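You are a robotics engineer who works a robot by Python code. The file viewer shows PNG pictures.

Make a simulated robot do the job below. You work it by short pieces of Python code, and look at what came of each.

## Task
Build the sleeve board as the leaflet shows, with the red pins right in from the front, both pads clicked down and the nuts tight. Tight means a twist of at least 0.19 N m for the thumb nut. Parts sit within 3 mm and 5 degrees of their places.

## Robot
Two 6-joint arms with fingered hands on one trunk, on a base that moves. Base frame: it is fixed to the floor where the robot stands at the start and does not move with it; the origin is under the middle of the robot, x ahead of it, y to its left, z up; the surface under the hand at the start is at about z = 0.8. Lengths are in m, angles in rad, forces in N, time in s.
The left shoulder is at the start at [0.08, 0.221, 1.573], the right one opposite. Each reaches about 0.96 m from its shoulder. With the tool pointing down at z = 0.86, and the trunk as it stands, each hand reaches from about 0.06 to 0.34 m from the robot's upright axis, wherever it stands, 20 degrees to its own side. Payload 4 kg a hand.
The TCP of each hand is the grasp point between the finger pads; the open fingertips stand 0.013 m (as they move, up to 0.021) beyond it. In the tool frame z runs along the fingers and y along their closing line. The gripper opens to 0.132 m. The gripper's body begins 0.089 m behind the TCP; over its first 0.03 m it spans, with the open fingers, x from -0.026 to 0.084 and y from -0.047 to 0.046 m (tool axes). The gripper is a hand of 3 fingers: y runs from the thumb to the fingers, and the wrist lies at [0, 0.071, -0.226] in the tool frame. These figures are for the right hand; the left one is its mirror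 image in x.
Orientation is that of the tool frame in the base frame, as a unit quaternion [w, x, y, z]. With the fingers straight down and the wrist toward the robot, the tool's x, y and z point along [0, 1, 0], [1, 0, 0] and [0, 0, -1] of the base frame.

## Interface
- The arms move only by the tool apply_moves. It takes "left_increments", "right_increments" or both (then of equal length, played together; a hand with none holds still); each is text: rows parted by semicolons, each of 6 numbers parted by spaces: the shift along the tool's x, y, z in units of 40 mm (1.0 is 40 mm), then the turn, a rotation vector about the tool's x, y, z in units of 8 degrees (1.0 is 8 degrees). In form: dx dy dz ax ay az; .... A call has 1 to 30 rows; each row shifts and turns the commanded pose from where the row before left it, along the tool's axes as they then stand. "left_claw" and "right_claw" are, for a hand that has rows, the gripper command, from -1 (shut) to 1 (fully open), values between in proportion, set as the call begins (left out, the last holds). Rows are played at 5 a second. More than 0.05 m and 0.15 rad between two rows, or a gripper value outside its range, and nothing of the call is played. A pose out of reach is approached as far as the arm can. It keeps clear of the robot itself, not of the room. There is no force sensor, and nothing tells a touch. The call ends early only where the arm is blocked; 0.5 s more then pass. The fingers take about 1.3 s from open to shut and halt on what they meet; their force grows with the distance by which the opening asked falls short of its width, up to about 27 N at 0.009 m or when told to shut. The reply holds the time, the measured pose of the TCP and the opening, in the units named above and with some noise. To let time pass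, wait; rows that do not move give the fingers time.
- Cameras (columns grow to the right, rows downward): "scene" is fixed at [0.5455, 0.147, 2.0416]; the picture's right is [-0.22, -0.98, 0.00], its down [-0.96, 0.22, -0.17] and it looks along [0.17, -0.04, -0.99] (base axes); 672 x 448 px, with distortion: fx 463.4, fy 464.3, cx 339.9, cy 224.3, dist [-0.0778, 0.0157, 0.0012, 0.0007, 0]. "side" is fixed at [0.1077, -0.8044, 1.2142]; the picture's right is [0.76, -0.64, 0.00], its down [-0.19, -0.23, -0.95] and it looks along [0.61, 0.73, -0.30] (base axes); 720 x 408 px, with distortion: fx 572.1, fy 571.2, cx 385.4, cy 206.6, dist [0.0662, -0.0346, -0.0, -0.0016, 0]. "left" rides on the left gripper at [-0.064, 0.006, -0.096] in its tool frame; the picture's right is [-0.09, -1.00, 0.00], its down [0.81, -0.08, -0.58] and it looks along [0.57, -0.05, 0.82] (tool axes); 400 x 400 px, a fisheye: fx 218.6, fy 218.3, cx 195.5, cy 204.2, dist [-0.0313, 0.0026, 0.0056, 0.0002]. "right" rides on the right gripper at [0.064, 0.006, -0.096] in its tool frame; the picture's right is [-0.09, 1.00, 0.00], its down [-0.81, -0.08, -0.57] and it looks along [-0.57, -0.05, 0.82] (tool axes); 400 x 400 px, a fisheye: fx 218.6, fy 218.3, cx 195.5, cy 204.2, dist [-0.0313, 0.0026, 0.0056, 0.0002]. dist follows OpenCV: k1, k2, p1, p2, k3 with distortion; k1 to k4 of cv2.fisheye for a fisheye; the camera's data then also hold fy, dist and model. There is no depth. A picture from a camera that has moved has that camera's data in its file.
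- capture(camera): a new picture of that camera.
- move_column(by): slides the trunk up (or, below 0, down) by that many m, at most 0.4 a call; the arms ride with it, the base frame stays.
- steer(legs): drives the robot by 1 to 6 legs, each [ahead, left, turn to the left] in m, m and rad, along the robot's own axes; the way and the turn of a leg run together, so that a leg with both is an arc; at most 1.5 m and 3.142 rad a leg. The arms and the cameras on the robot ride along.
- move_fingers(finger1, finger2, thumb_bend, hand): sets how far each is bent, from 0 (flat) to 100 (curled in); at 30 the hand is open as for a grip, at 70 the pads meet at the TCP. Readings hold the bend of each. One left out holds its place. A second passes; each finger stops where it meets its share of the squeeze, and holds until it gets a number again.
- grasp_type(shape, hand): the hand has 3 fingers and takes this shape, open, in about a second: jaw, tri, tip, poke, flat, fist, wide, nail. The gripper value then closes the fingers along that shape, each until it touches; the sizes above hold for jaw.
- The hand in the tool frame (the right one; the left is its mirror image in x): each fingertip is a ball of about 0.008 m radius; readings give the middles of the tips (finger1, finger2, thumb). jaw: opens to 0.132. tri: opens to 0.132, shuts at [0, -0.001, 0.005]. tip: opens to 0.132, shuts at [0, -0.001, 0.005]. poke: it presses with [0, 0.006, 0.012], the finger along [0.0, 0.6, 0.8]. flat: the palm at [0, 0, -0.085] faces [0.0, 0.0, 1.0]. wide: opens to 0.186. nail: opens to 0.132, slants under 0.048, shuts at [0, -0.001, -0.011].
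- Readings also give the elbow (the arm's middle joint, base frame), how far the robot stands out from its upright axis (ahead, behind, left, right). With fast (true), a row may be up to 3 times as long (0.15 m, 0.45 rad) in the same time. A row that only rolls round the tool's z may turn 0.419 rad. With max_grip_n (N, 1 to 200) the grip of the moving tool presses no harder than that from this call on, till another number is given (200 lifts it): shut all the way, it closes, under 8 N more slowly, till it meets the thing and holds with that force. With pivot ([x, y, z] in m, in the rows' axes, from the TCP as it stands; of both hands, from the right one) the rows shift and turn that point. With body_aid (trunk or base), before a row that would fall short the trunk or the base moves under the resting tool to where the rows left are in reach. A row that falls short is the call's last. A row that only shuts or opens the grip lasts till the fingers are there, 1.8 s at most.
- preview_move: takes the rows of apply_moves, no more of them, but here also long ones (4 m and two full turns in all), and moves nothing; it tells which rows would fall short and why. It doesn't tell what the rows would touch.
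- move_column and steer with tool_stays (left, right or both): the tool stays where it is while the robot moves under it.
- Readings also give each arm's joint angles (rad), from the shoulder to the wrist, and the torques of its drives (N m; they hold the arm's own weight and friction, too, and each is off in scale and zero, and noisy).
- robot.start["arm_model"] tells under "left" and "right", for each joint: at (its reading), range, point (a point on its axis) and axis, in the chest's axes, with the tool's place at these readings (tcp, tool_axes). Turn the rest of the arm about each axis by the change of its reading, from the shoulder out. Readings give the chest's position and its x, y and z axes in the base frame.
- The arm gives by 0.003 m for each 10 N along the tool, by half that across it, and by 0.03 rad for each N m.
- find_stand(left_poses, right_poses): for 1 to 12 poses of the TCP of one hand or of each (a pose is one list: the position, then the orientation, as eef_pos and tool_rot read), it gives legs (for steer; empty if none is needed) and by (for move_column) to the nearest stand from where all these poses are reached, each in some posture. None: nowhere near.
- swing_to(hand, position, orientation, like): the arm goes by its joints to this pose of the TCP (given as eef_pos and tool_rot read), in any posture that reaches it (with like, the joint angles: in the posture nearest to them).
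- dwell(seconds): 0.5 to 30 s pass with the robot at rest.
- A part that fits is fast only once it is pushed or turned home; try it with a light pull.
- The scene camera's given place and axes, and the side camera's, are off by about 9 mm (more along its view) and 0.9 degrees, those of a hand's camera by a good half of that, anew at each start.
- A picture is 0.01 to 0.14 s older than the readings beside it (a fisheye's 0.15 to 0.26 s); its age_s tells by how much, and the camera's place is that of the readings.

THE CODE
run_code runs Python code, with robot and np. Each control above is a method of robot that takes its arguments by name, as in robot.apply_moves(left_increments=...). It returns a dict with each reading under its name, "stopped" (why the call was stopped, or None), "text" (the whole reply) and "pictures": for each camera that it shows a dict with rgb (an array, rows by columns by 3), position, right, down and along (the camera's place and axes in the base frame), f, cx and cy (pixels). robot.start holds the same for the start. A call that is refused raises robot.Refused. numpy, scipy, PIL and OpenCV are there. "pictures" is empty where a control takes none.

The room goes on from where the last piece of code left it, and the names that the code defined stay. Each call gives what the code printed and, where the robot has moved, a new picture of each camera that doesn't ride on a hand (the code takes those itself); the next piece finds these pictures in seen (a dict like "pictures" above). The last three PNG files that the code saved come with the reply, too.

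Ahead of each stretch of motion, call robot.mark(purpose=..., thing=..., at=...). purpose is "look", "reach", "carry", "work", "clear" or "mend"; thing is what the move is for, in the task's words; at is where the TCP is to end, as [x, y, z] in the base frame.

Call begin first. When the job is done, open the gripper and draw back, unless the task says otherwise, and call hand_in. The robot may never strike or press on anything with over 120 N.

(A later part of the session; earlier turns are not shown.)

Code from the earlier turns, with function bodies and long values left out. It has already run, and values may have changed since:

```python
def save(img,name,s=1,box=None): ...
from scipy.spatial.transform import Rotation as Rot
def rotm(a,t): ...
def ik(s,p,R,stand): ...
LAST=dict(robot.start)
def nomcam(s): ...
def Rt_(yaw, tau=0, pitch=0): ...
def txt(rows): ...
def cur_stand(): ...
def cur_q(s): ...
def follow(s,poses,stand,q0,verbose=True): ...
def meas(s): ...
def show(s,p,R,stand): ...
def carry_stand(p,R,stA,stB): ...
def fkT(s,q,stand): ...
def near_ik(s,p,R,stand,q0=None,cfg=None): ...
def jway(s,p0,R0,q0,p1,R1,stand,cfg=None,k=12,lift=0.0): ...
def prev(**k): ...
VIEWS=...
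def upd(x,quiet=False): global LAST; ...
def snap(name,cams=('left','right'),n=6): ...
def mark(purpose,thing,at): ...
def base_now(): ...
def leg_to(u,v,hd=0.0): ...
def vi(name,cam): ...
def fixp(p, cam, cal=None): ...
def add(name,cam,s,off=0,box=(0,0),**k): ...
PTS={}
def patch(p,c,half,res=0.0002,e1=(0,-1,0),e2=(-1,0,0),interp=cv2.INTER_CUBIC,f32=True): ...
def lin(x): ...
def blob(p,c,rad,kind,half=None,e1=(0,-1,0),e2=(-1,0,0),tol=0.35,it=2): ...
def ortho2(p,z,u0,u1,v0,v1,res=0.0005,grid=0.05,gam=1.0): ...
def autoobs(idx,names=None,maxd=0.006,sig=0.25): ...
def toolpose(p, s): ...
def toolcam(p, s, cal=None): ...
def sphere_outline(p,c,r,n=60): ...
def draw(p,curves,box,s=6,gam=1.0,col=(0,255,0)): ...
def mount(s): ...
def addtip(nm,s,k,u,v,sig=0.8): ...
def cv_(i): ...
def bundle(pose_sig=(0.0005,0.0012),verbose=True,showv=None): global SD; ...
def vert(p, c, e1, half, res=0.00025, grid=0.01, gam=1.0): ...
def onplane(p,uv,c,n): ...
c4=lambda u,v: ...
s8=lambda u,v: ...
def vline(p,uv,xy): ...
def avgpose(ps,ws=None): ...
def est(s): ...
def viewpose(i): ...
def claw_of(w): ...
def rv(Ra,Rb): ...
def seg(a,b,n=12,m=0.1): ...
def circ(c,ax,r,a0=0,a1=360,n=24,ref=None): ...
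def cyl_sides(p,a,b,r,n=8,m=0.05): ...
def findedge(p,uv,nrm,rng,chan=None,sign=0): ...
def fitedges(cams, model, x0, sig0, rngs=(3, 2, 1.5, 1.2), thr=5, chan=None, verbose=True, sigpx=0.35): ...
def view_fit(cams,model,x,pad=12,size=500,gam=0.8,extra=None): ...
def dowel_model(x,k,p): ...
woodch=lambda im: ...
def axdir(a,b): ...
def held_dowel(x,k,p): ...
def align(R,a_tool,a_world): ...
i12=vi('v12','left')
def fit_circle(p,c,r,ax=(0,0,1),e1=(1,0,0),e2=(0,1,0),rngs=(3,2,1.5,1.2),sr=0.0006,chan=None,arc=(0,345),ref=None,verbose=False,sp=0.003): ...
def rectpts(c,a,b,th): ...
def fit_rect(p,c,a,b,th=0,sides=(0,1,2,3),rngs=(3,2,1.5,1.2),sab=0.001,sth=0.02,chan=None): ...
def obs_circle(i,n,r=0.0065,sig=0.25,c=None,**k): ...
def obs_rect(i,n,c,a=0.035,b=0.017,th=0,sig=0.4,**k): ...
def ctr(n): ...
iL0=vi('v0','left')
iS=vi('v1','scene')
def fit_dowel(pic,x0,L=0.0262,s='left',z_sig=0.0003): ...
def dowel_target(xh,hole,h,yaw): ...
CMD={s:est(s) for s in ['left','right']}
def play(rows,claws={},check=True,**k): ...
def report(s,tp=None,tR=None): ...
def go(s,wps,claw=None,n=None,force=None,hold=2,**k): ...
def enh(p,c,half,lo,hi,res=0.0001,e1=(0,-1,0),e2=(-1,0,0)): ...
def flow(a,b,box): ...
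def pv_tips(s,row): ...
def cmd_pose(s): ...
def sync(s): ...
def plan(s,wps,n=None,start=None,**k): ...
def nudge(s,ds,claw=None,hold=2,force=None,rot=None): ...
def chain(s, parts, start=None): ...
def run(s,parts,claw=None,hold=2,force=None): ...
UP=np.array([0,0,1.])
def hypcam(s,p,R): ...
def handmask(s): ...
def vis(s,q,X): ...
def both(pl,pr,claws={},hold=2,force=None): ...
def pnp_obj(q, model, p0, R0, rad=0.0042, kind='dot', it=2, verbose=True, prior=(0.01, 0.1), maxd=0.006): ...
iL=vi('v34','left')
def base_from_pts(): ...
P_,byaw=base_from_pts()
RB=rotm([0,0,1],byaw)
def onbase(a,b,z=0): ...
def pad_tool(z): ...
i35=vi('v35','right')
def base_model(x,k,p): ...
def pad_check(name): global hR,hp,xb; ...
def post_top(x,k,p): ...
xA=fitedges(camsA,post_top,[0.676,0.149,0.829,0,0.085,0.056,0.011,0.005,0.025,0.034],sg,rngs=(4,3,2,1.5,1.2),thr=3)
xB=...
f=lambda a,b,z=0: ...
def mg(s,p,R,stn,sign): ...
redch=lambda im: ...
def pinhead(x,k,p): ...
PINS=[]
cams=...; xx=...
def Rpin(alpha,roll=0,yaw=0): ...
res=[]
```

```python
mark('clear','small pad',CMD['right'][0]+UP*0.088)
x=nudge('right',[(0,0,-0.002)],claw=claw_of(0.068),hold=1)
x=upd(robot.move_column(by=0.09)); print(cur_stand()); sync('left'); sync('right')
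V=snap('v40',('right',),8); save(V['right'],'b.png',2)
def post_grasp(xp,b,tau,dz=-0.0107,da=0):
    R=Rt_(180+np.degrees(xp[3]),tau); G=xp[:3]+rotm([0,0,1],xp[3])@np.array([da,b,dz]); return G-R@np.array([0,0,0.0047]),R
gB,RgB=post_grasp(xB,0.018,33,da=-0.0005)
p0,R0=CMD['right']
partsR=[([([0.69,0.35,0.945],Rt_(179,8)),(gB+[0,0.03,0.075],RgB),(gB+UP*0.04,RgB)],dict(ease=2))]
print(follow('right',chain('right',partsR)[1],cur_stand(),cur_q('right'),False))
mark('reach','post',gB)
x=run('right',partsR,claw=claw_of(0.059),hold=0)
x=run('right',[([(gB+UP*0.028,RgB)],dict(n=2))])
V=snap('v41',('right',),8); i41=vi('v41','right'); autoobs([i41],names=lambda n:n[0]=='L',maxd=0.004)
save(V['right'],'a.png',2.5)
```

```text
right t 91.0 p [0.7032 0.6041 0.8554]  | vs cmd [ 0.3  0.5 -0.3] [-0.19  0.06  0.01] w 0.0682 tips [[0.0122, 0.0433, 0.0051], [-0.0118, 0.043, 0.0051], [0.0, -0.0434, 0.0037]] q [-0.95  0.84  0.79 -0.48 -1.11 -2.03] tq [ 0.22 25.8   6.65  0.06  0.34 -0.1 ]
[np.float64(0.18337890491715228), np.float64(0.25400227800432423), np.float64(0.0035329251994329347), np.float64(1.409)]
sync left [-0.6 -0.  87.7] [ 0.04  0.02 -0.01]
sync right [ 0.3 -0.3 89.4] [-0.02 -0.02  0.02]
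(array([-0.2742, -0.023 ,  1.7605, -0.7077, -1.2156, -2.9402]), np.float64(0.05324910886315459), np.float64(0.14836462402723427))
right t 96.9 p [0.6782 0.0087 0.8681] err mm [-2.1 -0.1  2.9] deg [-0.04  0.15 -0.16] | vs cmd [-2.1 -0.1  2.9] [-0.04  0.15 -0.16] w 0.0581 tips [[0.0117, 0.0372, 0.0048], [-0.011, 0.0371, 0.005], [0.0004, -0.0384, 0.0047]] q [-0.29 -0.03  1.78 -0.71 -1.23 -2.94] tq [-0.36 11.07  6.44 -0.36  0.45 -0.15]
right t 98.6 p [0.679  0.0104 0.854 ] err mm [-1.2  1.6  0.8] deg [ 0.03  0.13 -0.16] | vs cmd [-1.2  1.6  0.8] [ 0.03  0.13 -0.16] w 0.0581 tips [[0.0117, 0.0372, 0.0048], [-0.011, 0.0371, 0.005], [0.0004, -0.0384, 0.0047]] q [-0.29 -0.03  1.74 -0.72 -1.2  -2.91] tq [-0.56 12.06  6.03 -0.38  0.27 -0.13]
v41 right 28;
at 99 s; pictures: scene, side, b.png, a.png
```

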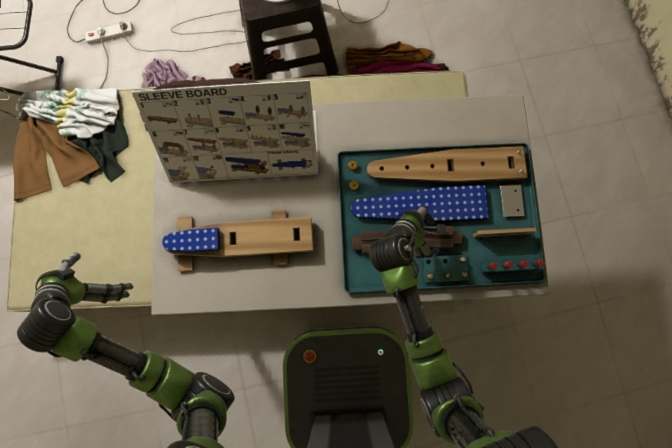

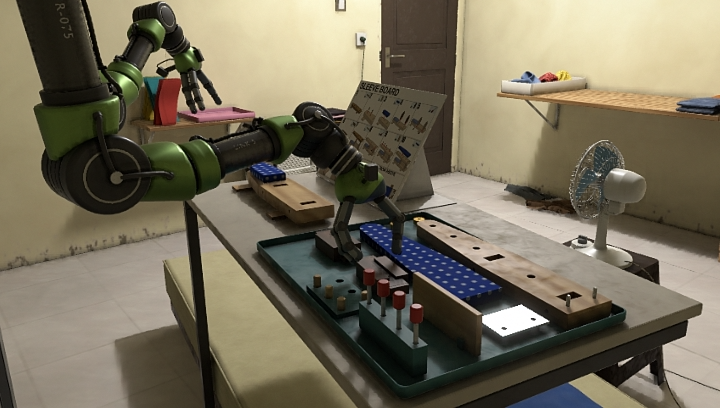

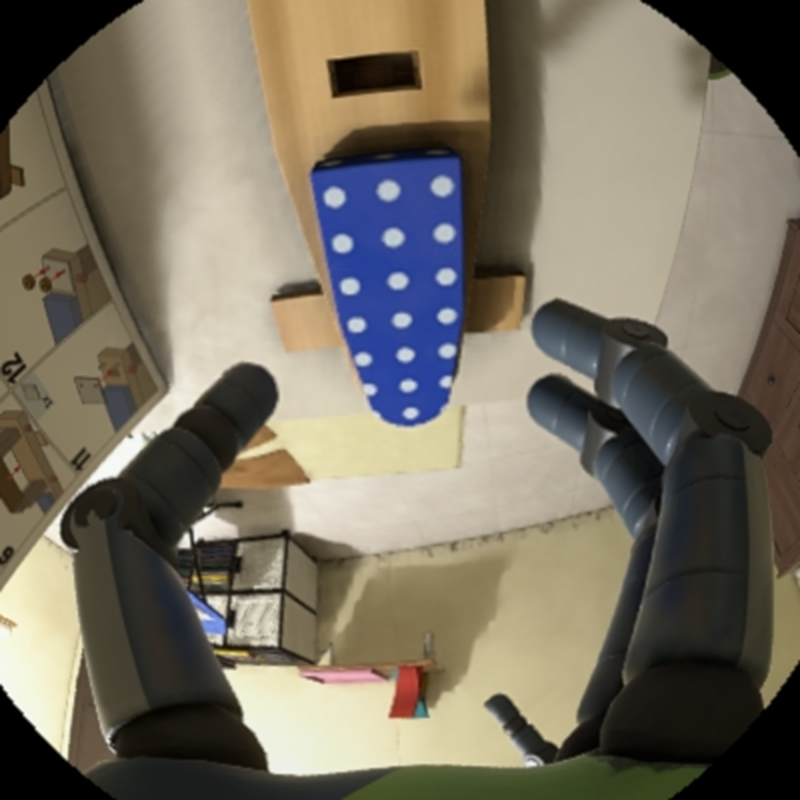

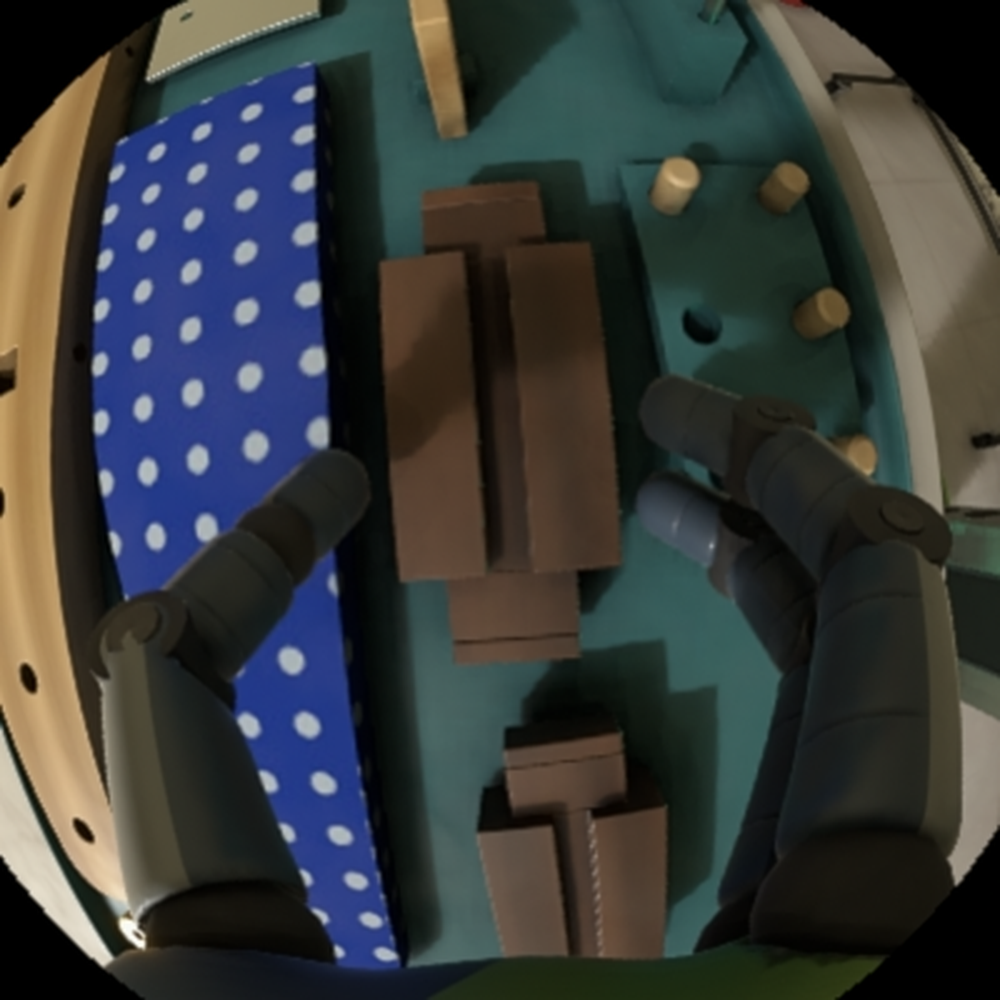

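```python
E=bundle((0.0007,0.0015),showv=1)
DIM=np.array([0.0850,0.0558,0.0115,0.0059,0.0248,0.034])
def post_curves(p_,R):
    Lb,W,g,d,Lt,Wt=DIM; f=lambda a,b,z=0:p_+R@np.array([a,b,z]); cs=[]
    for sa in(-1,1):
        cs.append(seg(f(sa*W/2,-Lb/2),f(sa*W/2,Lb/2),20,0.05))
        for sb in(-1,1):
            cs.append(seg(f(sa*g/2,sb*Lb/2),f(sa*W/2,sb*Lb/2),8,0.15))
            cs.append(seg(f(sa*Wt/2,sb*(Lb/2+0.005),-d),f(sa*Wt/2,sb*(Lb/2+Lt-0.007),-d),6,0.1))
    for sb in(-1,1): cs.append(seg(f(-Wt/2,sb*(Lb/2+Lt),-d-0.0006),f(Wt/2,sb*(Lb/2+Lt),-d-0.0006),8,0.15))
    return cs
def fit_pose(cams,curves,p0,R0,sig=(0.002,0.002,0.002,0.02,0.02,0.02),rngs=(5,3,2,1.5,1.2),img=None,size=600,gam=0.6,**k):
    m=lambda x,j,p:curves(p0+R0@x[:3],R0@Rot.from_rotvec(x[3:]).as_matrix())
    x=fitedges(cams,m,np.zeros(6),sig,rngs,**k)
    if img: save(view_fit(cams,m,x,size=size,gam=gam),img)
    return p0+R0@x[:3],R0@Rot.from_rotvec(x[3:]).as_matrix()
p=cv_(i41); pB,RB_=fit_pose([p],post_curves,xB[:3],rotm([0,0,1],xB[3]),sig=(0.002,0.002,0.001,0.003,0.003,0.02),img='a.png',thr=3)
pv,Rv=viewpose(i41); print(pB,rv(RB_,np.eye(3)),pv,CMD['right'][0],rv(Rv,CMD['right'][1]))
print([RB_.T@(pv+Rv@np.array(t)-pB) for t in LAST['right_fingertips']])
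```

```text
left [-0.88  0.54  6.45  4.89 -0.55  3.25] +- [0.27 0.23 0.34 1.27 1.35 1.12]
right [-2.23  1.83  5.57 -5.13 -2.75  2.17] +- [0.35 0.3  0.37 1.33 1.26 1.23]
scene [ -4.23   0.53 -10.06   2.16  -9.16   6.21] +- [3.97 6.24 1.29 5.02 3.12 1.04]
side [ 0.32 -1.24 -2.11 -1.43 -1.7  -3.69] +- [5.19 6.07 5.73 5.07 4.2  6.33]
v41 right 28 rms 0.09 [-1.29 -1.54 -0.3   1.52 -1.07 -0.21]
fit [-0.0004  0.0005  0.0004 -0.0009  0.0008 -0.0035] sd*1e3 [0.04 0.06 0.1  2.08 2.78 0.82] n 112 / 112 med 0.15
[ 0.679  -0.0112  0.8324] [-0.0519  0.049  -4.0734] [0.6801 0.0094 0.8549] [0.6802 0.0088 0.8532] [-0.0018  0.077  -0.0817]
[array([-0.0375,  0.0081,  0.0249]), array([-0.0374,  0.0271,  0.0124]), array([0.0381, 0.0178, 0.0188])]
at 99 s; pictures: a.png
```

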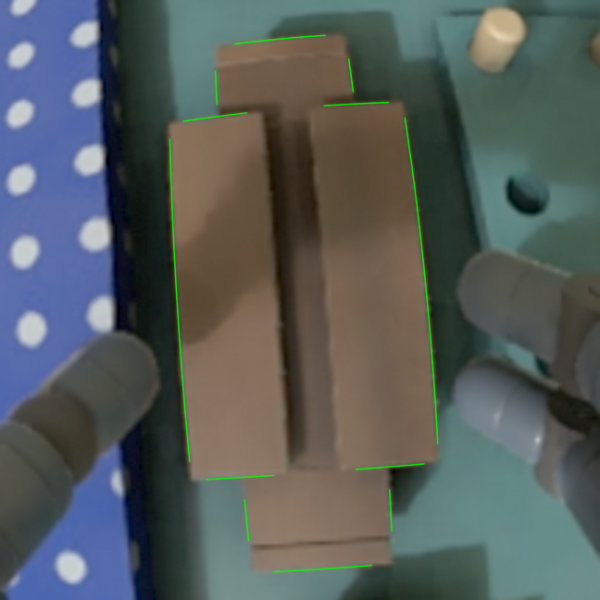

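```python
x=run('right',[([(gB+[-0.0004,0,-0.0008],RgB)],dict(n=5,ease=1))],hold=1)
V=snap('v42',('right',),6); i42=vi('v42','right')
pv,Rv=est('right'); q=toolcam(V['right'],'right')
hp,hR=fit_pose([q],post_curves,Rv.T@(pB-pv),Rv.T@RB_,sig=(0.002,0.002,0.002,0.01,0.01,0.02),thr=3)
print([hR.T@(np.array(t)-hp) for t in LAST['right_fingertips']]); save(V['right'],'a.png',2)
```

```text
right t 100.3 p [0.6794 0.009  0.8259] err mm [-0.4  0.2  1.5] deg [-0.05  0.07 -0.17] | vs cmd [-0.4  0.2  1.5] [-0.05  0.07 -0.17] w 0.058 tips [[0.0117, 0.0372, 0.0048], [-0.011, 0.0371, 0.005], [0.0004, -0.0384, 0.0047]] q [-0.28 -0.03  1.66 -0.74 -1.14 -2.85] tq [-0.02 10.88  6.48 -0.15  0.5  -0.19]
fit [-0.0003 -0.0004 -0.0003  0.0041  0.0029 -0.0008] sd*1e3 [0.04 0.06 0.07 2.02 4.64 0.68] n 112 / 112 med 0.16
[array([-0.0378,  0.0081, -0.0039]), array([-0.0377,  0.027 , -0.0165]), array([ 0.0378,  0.0177, -0.0098])]
at 100 s; pictures: scene, side, a.png
```

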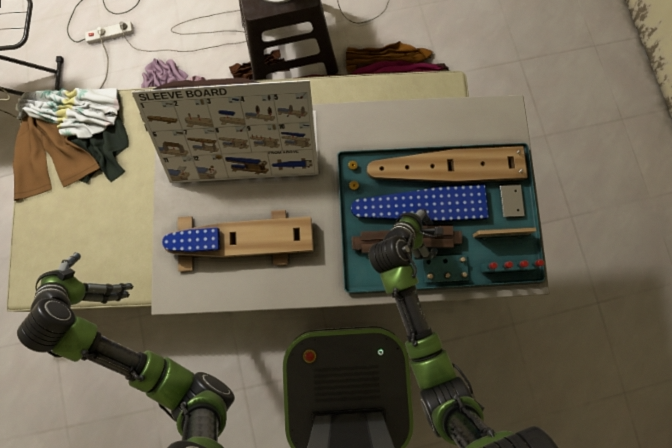

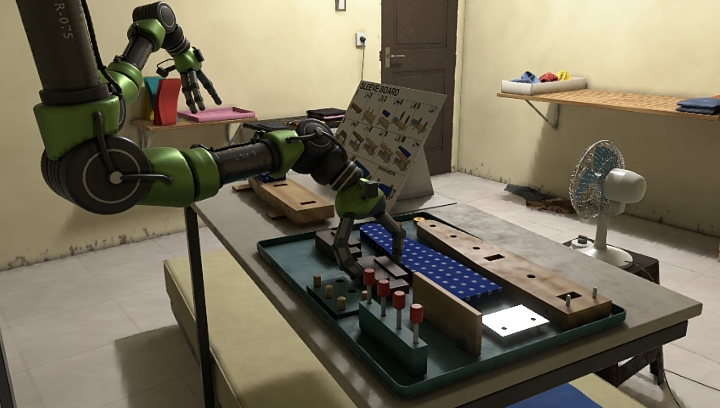

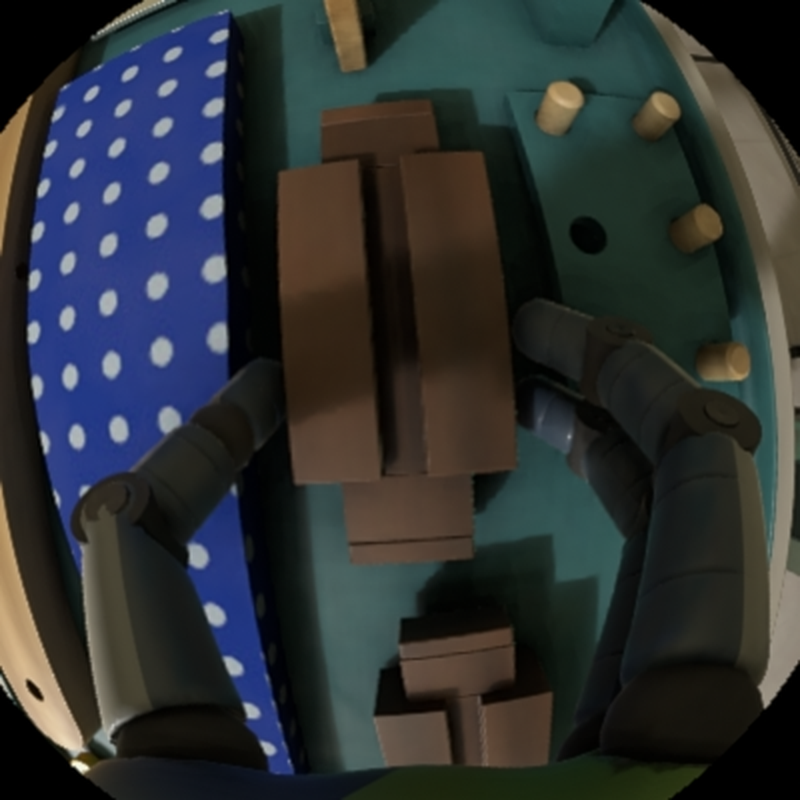

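```python
x=nudge('right',[(0,0,-0.0012)],hold=0)
x=play({'right':np.zeros((1,6))},{'right':-1},max_grip_n=27); report('right')
V=snap('v43',('right',),6); hp,hR=fit_pose([toolcam(V['right'],'right')],post_curves,hp,hR,thr=3)
BZ=0.8403; BM1=np.array([0.7022,0.5320,BZ])
def post_place(which,h):
    if which==1: R=RB@np.array([[1,0,0],[0,0,-1],[0,1,0.]]); o=onbase(0,-0.0139,0.0425+h)
    else: R=RB@np.array([[1,0,0],[0,0,1],[0,-1,0.]]); o=onbase(-0.0003,-0.1707+0.0139,0.0425+h)
    Rt=R@hR.T; return o-Rt@hp,Rt
tp,tR=post_place(1,0.025+0.022); p0,R0=CMD['right']
mark('carry','post',post_place(1,0)[0])
partsR=[([(p0+UP*0.03,R0)],dict(n=4,ease=1)),([(p0+[0,0.03,0.08],Rt_(177,27)),(tp+[0,-0.09,0.02],Rt_(180,-48)),(tp,tR)],dict(ease=2))]
print(follow('right',chain('right',partsR)[1],cur_stand(),cur_q('right'),False))
x=run('right',partsR,hold=0)
tp,tR=post_place(1,0.025+0.010)
x=run('right',[([(tp,tR)],dict(n=2))])
V=snap('v44',('right','left'),8); save(np.hstack([V['left']['rgb'],V['right']['rgb']]),'a.png',2)
```

```text
right t 100.9 p [0.6786 0.008  0.8252]  | vs cmd [-1.3 -0.9  2. ] [ 0.01  0.08 -0.17] w 0.0588 tips [[0.0117, 0.0372, 0.0048], [-0.0117, 0.038, 0.0047], [0.0, -0.0387, 0.0044]] q [-0.28 -0.03  1.66 -0.74 -1.14 -2.85] tq [ 0.11 11.87  5.88 -0.1   0.48 -0.11]
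right t 101.9 p [0.6791 0.0089 0.825 ]  | vs cmd [-0.7  0.1  1.8] [-0.02  0.29 -0.08] w 0.0507 tips [[0.0119, 0.0341, 0.0052], [-0.0114, 0.0345, 0.0052], [0.0008, -0.033, 0.0028]] q [-0.28 -0.03  1.66 -0.74 -1.14 -2.85] tq [-0.12 11.72  5.91 -0.07  0.49 -0.05]
fit [-0.0009  0.0003  0.0013 -0.0015 -0.0047  0.0059] sd*1e3 [0.05 0.06 0.07 2.   5.01 0.65] n 111 / 112 med 0.14
(array([-0.6744,  0.2765,  1.4416,  0.1983, -0.5975, -2.1784]), np.float64(0.025773177706583716), np.float64(0.13630856903224453))
right t 106.6 p [0.7027 0.5255 0.9499] err mm [ 0.1  0.  -0.2] deg [-0.2   0.25 -0.02] | vs cmd [ 0.1  0.  -0.2] [-0.2   0.25 -0.02] w 0.0506 tips [[0.0119, 0.0341, 0.0052], [-0.0114, 0.0345, 0.0052], [0.0008, -0.033, 0.0028]] q [-0.68  0.27  1.46  0.18 -0.61 -2.16] tq [-0.64 19.22  7.43  0.67  1.18  0.22]
right t 108.2 p [0.7022 0.5272 0.9394] err mm [-0.4  1.7  1.3] deg [-0.2   0.16  0.  ] | vs cmd [-0.4  1.7  1.3] [-0.2   0.16  0.  ] w 0.0506 tips [[0.0119, 0.0341, 0.0052], [-0.0114, 0.0345, 0.0052], [0.0008, -0.033, 0.0028]] q [-0.68  0.27  1.43  0.19 -0.57 -2.17] tq [-0.32 18.45  7.82  0.64  1.06  0.2 ]
at 108 s; pictures: scene, side, a.png
```

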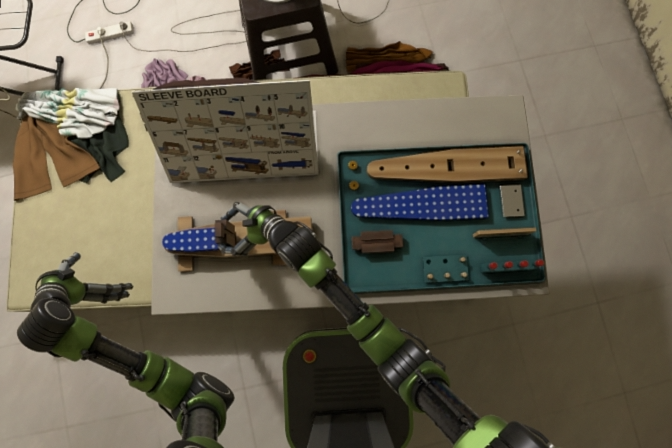

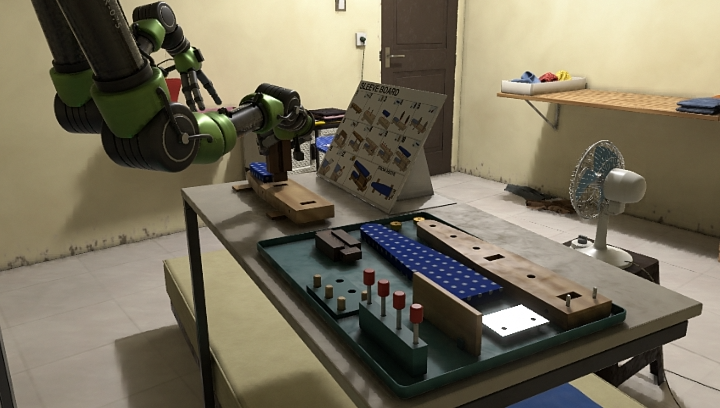

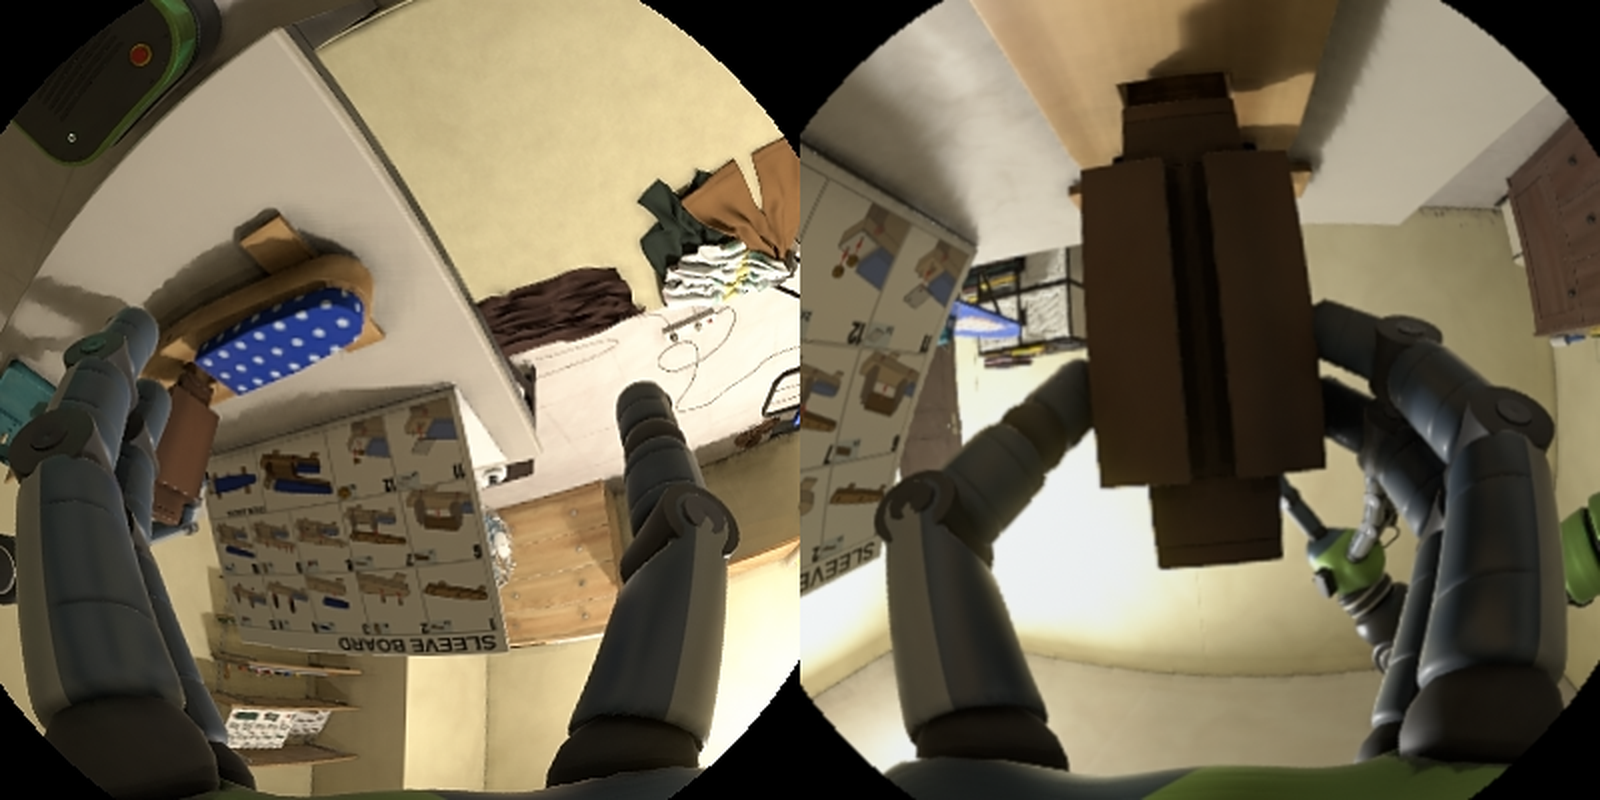

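```python
i40=vi('v40','right'); i44=vi('v44','right')
obs_rect(i40,'m1',BM1,th=0.011); obs_rect(i35,'m1',BM1+[0.001,-0.0005,0],th=0.011,rngs=(5,3,2,1.5))
E=bundle((0.0007,0.0015),verbose=False); print(ctr('m1'),ctr('m2'),PTS['b1'],PTS['b2'])
def base_full(x,k,p):
    R=rotm([0,0,1],x[3]); f=lambda a,b,z=0:x[:3]+R@np.array([a,b,z]); A,B=x[4]/2,x[5]/2; cs=[]
    for o in(0,-x[6]):
        q=[f(-A,o-B),f(-A,o+B),f(A,o+B),f(A,o-B)]; cs+=[seg(q[j],q[(j+1)%4],8,0.12) for j in range(4)]
    cs+=[seg(f(sg*x[7],0.02),f(sg*x[8],-0.2),30,0) for sg in(-1,1)]+[seg(f(-0.04,-x[9]),f(0.04,-x[9]),10,0)]
    return cs
cams=[cv_(i12),cv_(iL0),cv_(i40),cv_(i35),cv_(iL),cv_(iS)]
xF=fitedges(cams,base_full,[*BM1,byaw,0.035,0.017,0.1707,0.045,0.045,0.211],[0.002,0.002,0.002,0.01,0.001,0.001,0.002,0.002,0.002,0.003],thr=6)
save(np.vstack([view_fit(cams[:3],base_full,xF,size=480),view_fit(cams[3:],base_full,xF,size=480)]),'a.png')
```

```text
v40 right m1 [0.7036 0.5334 0.0354 0.0169 0.0148]
v35 right m1 [0.7039 0.5314 0.0354 0.0172 0.0116]
[0.7029 0.5321 0.8401] [0.7042 0.3615 0.841 ] [0.7008 0.6778 0.84  ] [0.702  0.6076 0.8398]
fit [0.7029 0.5321 0.8402 0.0089 0.0354 0.0171 0.1704 0.0449 0.0455 0.2101] sd*1e3 [0.03 0.04 0.07 0.46 0.07 0.07 0.12 0.07 0.11 0.16] n 548 / 804 med 0.18
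at 108 s; pictures: a.png
```

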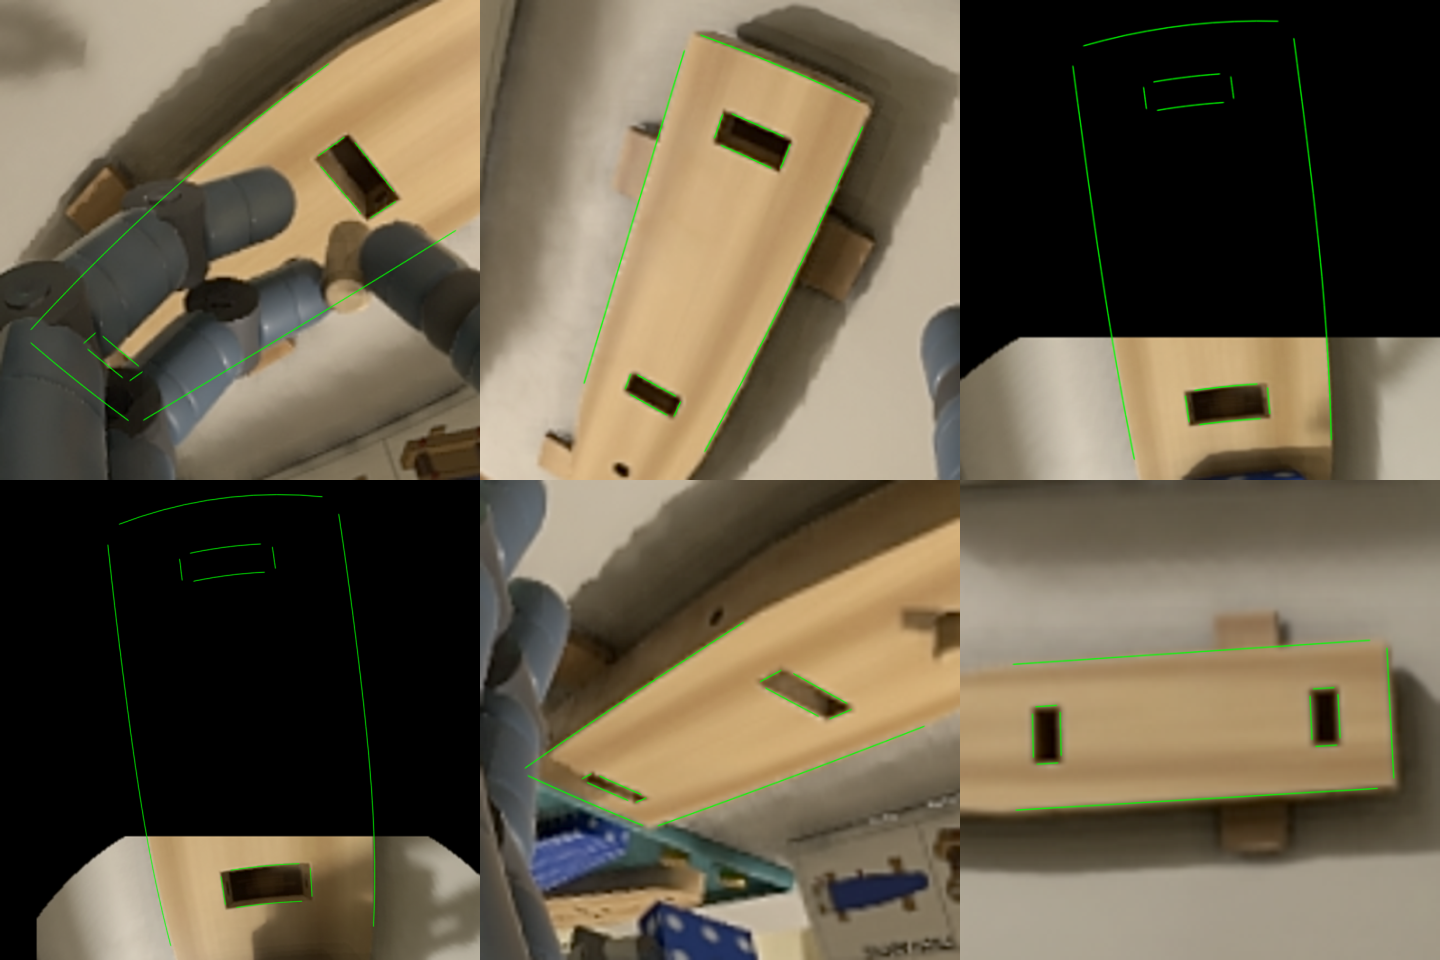

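```python
byaw=0.0100; RB=rotm([0,0,1],byaw); BM1=np.array([0.7028,0.5321,0.8402])
def base_near(o,sgn,far=False):
    # edges of the base seen by a camera that faces mortise o from the side sgn (-1: from the right)
    def cur(p_,R):
        f=lambda a,b,z=0:p_+R@np.array([a,o+b,z]); A,B=0.0177,0.00855
        cs=[seg(f(-A,sgn*B),f(A,sgn*B),16,0.08)]+[seg(f(s_*A,sgn*B),f(s_*A,sgn*0.001),5,0.1) for s_ in(-1,1)]
        cs+=[seg(f(s_*0.045,sgn*0.055),f(s_*0.045,-sgn*0.02),25,0) for s_ in(-1,1)]
        return cs
    return cur
def post_check(name,s,which,img='a.png'):
    global hp,hR
    i=vi(name,s); p=cv_(i); pv,Rv=viewpose(i)
    hp,hR=fit_pose([toolcam(VIEWS[i]['pic'],s)],post_curves,hp,hR,sig=(0.001,0.001,0.001,0.005,0.01,0.01),thr=3,rngs=(3,2,1.5,1.2),img='b.png')
    o=0 if which==1 else -0.1704; sgn=-1 if which==1 else 1
    pb,Rb=fit_pose([p],base_near(o,sgn),BM1,RB,sig=(0.001,0.001,0.0007,0.0015,0.0015,0.003),thr=5,rngs=(4,3,2,1.5),img=img)
    Pp,Rp_=pv+Rv@hp,Rv@hR; tip=Pp+Rp_@np.array([0,sgn*0.0673,-0.0139])
    Rw=Rb@(np.array([[1,0,0],[0,0,-1],[0,1,0.]]) if which==1 else np.array([[1,0,0],[0,0,1],[0,-1,0.]]))
    print('base seen at',pb,'hand',pv,'vs cmd',(pv-CMD[s][0])*1000)
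    print('tip in base mm',(Rb.T@(tip-pb)-[0,o,0])*1000,'rot err',rv(Rp_,Rw)); return Rb.T@(tip-pb)-[0,o,0],rv(Rp_,Rw)
e,er=post_check('v44','right',1)
```

```text
fit [-0.0007 -0.     -0.0002 -0.0026 -0.0089  0.0058] sd*1e3 [0.05 0.06 0.07 2.18 5.06 0.75] n 111 / 112 med 0.26
fit [-0.0023  0.003   0.0007  0.0001  0.0003 -0.0023] sd*1e3 [0.06 0.15 0.1  1.44 1.47 1.69] n 66 / 76 med 0.09
base seen at [0.7004 0.5351 0.8409] hand [0.7015 0.5283 0.9398] vs cmd [-1.0644  2.7943  1.7339]
tip in base mm [ 0.2821 -0.4984 11.2923] rot err [-0.3159 -0.2272 -0.281 ]
at 108 s; pictures: b.png, a.png
```

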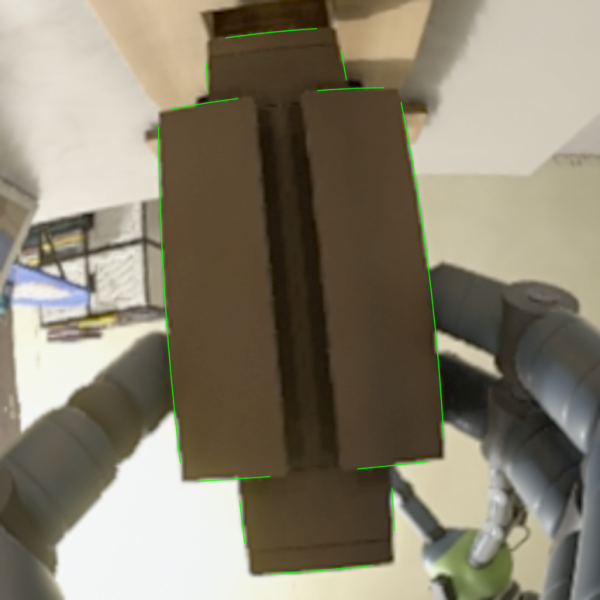

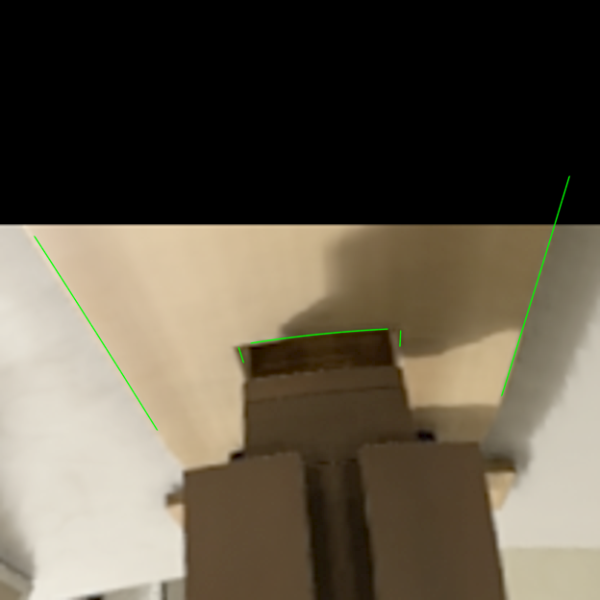

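```python
x=nudge('right',[(0,0,-0.004),(0,0,-0.004),(0,0,-0.003),(0,0,-0.003),(0,0,-0.003),(0,0,-0.003)],rot=(0.3,0.2,0.25))
V=snap('v45',('right',),8); e,er=post_check('v45','right',1)
```

```text
right t 109.8 p [0.7025 0.5252 0.9195]  | vs cmd [-0.1 -0.3  1.4] [ 0.02  0.02 -0.19] w 0.0506 tips [[0.0119, 0.0341, 0.0052], [-0.0114, 0.0345, 0.0052], [0.0008, -0.033, 0.0028]] q [-0.68  0.27  1.37  0.22 -0.51 -2.2 ] tq [-0.49 18.91  7.22  0.84  1.17  0.15]
fit [ 0.0002 -0.     -0.0001  0.0027 -0.0045 -0.0005] sd*1e3 [0.05 0.06 0.07 2.28 4.78 0.75] n 108 / 112 med 0.21
fit [-0.0011  0.0009 -0.0005  0.0011 -0.0004 -0.0033] sd*1e3 [0.06 0.15 0.08 1.36 1.44 1.53] n 72 / 76 med 0.14
base seen at [0.7017 0.533  0.8397] hand [0.7024 0.5255 0.92  ] vs cmd [-0.2445  0.0009  1.9333]
tip in base mm [-0.1631 -0.1549 -7.2989] rot err [ 0.2826 -0.0429 -0.4428]
at 110 s; pictures: scene, side, b.png, a.png
```

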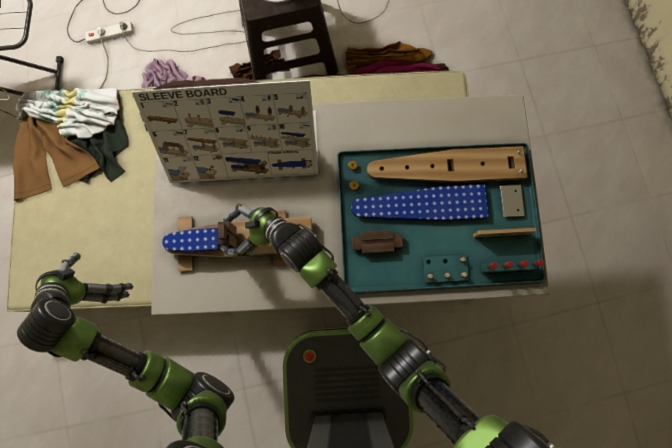

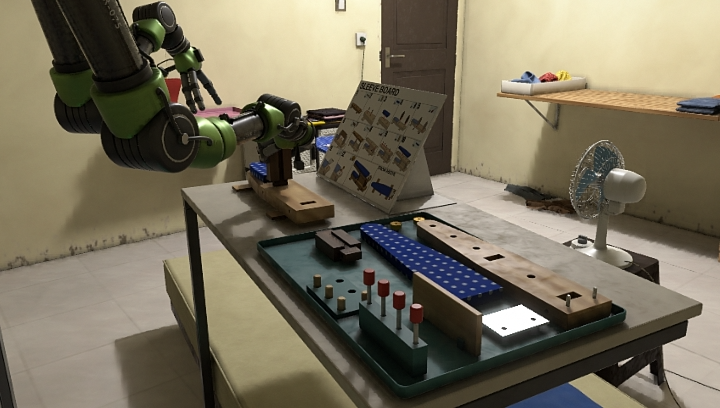

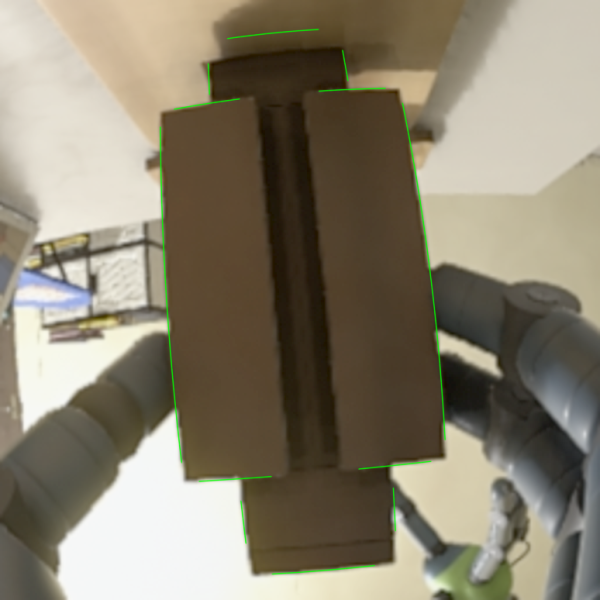

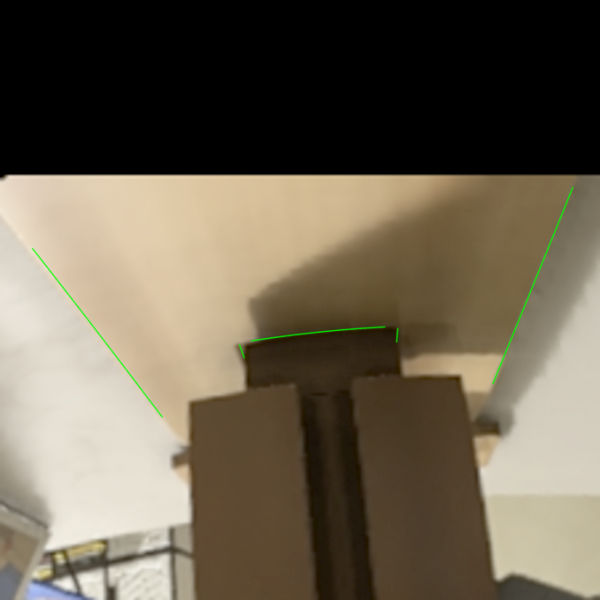

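```python
mark('work','post',CMD['right'][0]-UP*0.018)
x=nudge('right',[(0,0,-0.004),(0,0,-0.005),(0,0,-0.005),(0,0,-0.004),(0,0,-0.003),(0,0,-0.002)])
V=snap('v46',('right',),8); save(draw(V['right'],[],(110,20,280,140),7,0.6),'c.png')
hp0=hp.copy(); hp,hR=fit_pose([toolcam(V['right'],'right')],post_curves,hp,hR,sig=(0.001,0.002,0.001,0.01,0.01,0.01),thr=3,rngs=(4,3,2,1.5,1.2))
pv,Rv=est('right'); print('shoulder z',(pv+Rv@(hp+hR@[0,-0.0425,-0.0139])),rv(Rv@hR,RB@np.array([[1,0,0],[0,0,-1],[0,1,0.]])))
```

```text
right t 111.5 p [0.7024 0.5255 0.9023]  | vs cmd [-0.2  0.   7.2] [ 0.41 -0.05 -0.18] w 0.0506 tips [[0.0119, 0.0341, 0.0052], [-0.0114, 0.0345, 0.0052], [0.0008, -0.033, 0.0028]] q [-0.68  0.27  1.3   0.26 -0.45 -2.23] tq [ 0.33 13.31  2.3  -0.46 -0.4  -0.69]
fit [-0.0002  0.0006  0.0003 -0.007   0.0014 -0.0048] sd*1e3 [0.05 0.06 0.07 2.4  4.84 0.93] n 98 / 112 med 0.18
shoulder z [0.7013 0.5325 0.8401] [ 0.3198  0.1166 -0.5341]
at 112 s; pictures: scene, side, c.png
```

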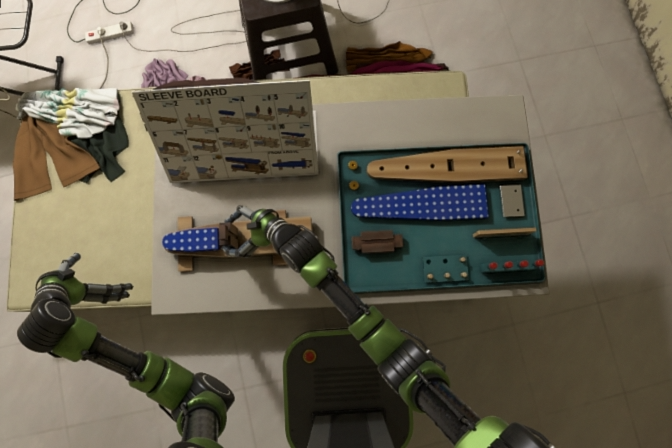

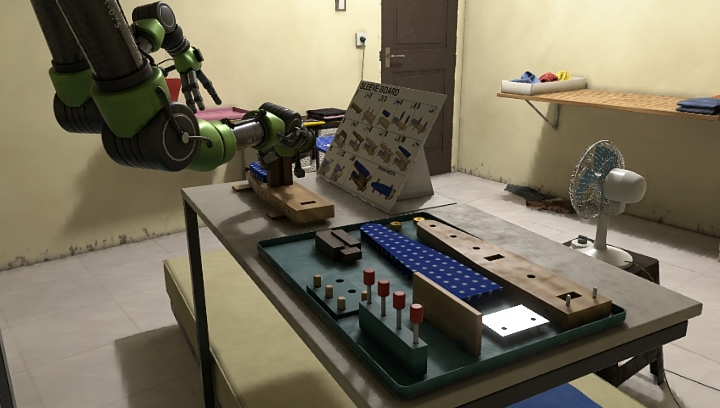

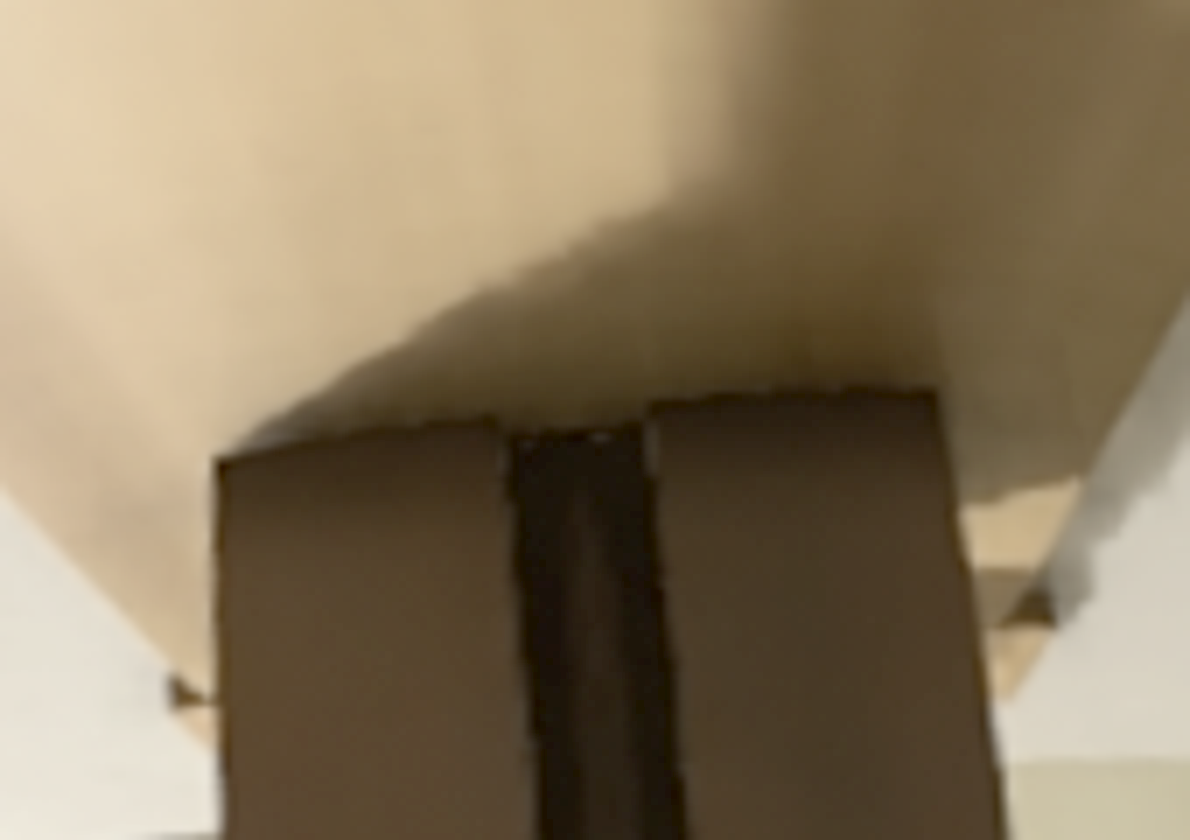

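```python
HANDPTS=np.array([[0,0.075,0.01],[0,-0.075,0.01],[0,0,0.013],[0.085,0,-0.10],[-0.085,0,-0.10],[0,0.03,-0.17],[0,0.071,-0.226]])
def lowest(PP,s):
    H=HANDPTS[[0,1,2,3 if s=='right' else 4,5,6]]
    return np.array([(p+H@R.T)[np.argmin((p+H@R.T)[:,2])] for p,R in PP])
stn=cur_stand(); ST2=[0.04,0.46,0,1.27]
p0,R0=CMD['right']; pA=p0+UP*0.006; pW=pA-R0[:,2]*0.07+UP*0.035
qW=near_ik('right',pW,R0,stn,cur_q('right'))
RPK=Rt_(-160,-10)
tr=carry_stand([0.59,-0.136,0.96],RPK,ST2,stn); print(tr[0])
wr,q1=jway('right',pW,R0,qW,*tr,stn,0,k=24,lift=0.03); print(qW,q1)
partsR=[([(pA,R0)],dict(n=2,ease=0)),([(pW,R0)]+wr,dict(ease=2))]
rowsR,PR=chain('right',partsR); print(len(PR),follow('right',PR,stn,cur_q('right'),False)); print(np.c_[np.array([p for p,R in PR]),lowest(PR,'right')][::3])
gA,RgA=post_grasp(xA,-0.018,-33,da=-0.0005)
pl0,Rl0=CMD['left']
partsL=[([(pl0,Rl0)],dict(n=len(PR)-22)),([([0.57,0.50,1.02],Rt_(205,5)),([0.62,0.25,0.97],Rt_(185,-20)),(gA+[0,0.01,0.075],RgA),(gA+UP*0.04,RgA)],dict(n=22))]
rowsL,PL=chain('left',partsL); print(follow('left',PL,stn,cur_q('left'),False),np.abs(rowsL).max(0))
print(np.array([np.linalg.norm(a[0]-b[0]) for a,b in zip(PL,PR)]).round(2))
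prev(left_increments=txt(rowsL[:30]),right_increments=txt(rowsR[:30]))
```

```text
[ 0.7337 -0.3416  1.0999]
[-0.5672  0.1968  1.617   0.3296 -0.7178 -2.3087] [ 0.8013  0.7985  1.3162  0.7264 -1.8469  2.3591]
47 (array([ 0.8008,  0.7977,  1.3158,  0.726 , -1.8458,  2.3587]), np.float64(0.16132429593950315), np.float64(0.13616760825019103))
[[ 0.7026  0.5255  0.8981  0.7048  0.3954  0.8809]
 [ 0.7029  0.4931  0.9394  0.7051  0.363   0.9222]
 [ 0.7333  0.4522  1.0002  0.7132  0.3267  0.9674]
 [ 0.7847  0.4198  1.0409  0.7278  0.3116  0.9932]
 [ 0.8406  0.3733  1.0784  0.8918  0.3615  1.024 ]
 [ 0.8958  0.3119  1.1088  0.9303  0.3034  1.042 ]
 [ 0.9446  0.237   1.1296  0.9627  0.2381  1.0561]
 [ 0.9816  0.1519  1.1397  0.9864  0.1672  1.0658]
 [ 1.0025  0.0617  1.1393  0.9996  0.0935  1.0707]
 [ 1.0048 -0.0282  1.1307  1.0009  0.0195  1.072 ]
 [ 0.9879 -0.112   1.1169  0.9898 -0.0519  1.071 ]
 [ 0.9544 -0.1853  1.1018  0.9679 -0.1183  1.0694]
 [ 0.9077 -0.2448  1.0894  0.9364 -0.1779  1.069 ]
 [ 0.8526 -0.2895  1.0835  0.8564 -0.2926  1.0714]
 [ 0.7943 -0.3205  1.0859  0.7954 -0.3214  1.073 ]
 [ 0.7411 -0.3395  1.0975  0.7405 -0.3378  1.0846]]
(array([-0.9348,  0.6095,  0.8607, -0.8752, -1.4551, -2.3298]), np.float64(0.04830817875651405), np.float64(0.2511915717732407)) [0.9129 0.8244 0.4231 0.1125 0.4496 0.4681]
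[0.31 0.31 0.32 0.33 0.35 0.36 0.37 0.38 0.4  0.42 0.44 0.46 0.49 0.52 0.54 0.57 0.6  0.63 0.67 0.7  0.73 0.76 0.79 0.82 0.85 0.86 0.87 0.86 0.86 0.85 0.84
 0.83 0.81 0.79 0.77 0.75 0.72 0.7  0.67 0.64 0.61 0.58 0.55 0.53 0.52 0.52 0.53]
every row is in reach
left fingertips at the last pose, as now bent (base frame): [[0.613, 0.511, 1.01], [0.625, 0.491, 1.015], [0.747, 0.577, 1.016]]
right fingertips at the last pose, as now bent (base frame): [[0.975, -0.278, 1.15], [0.963, -0.291, 1.133], [0.968, -0.232, 1.101]]
at 112 s; pictures: scene, side
```

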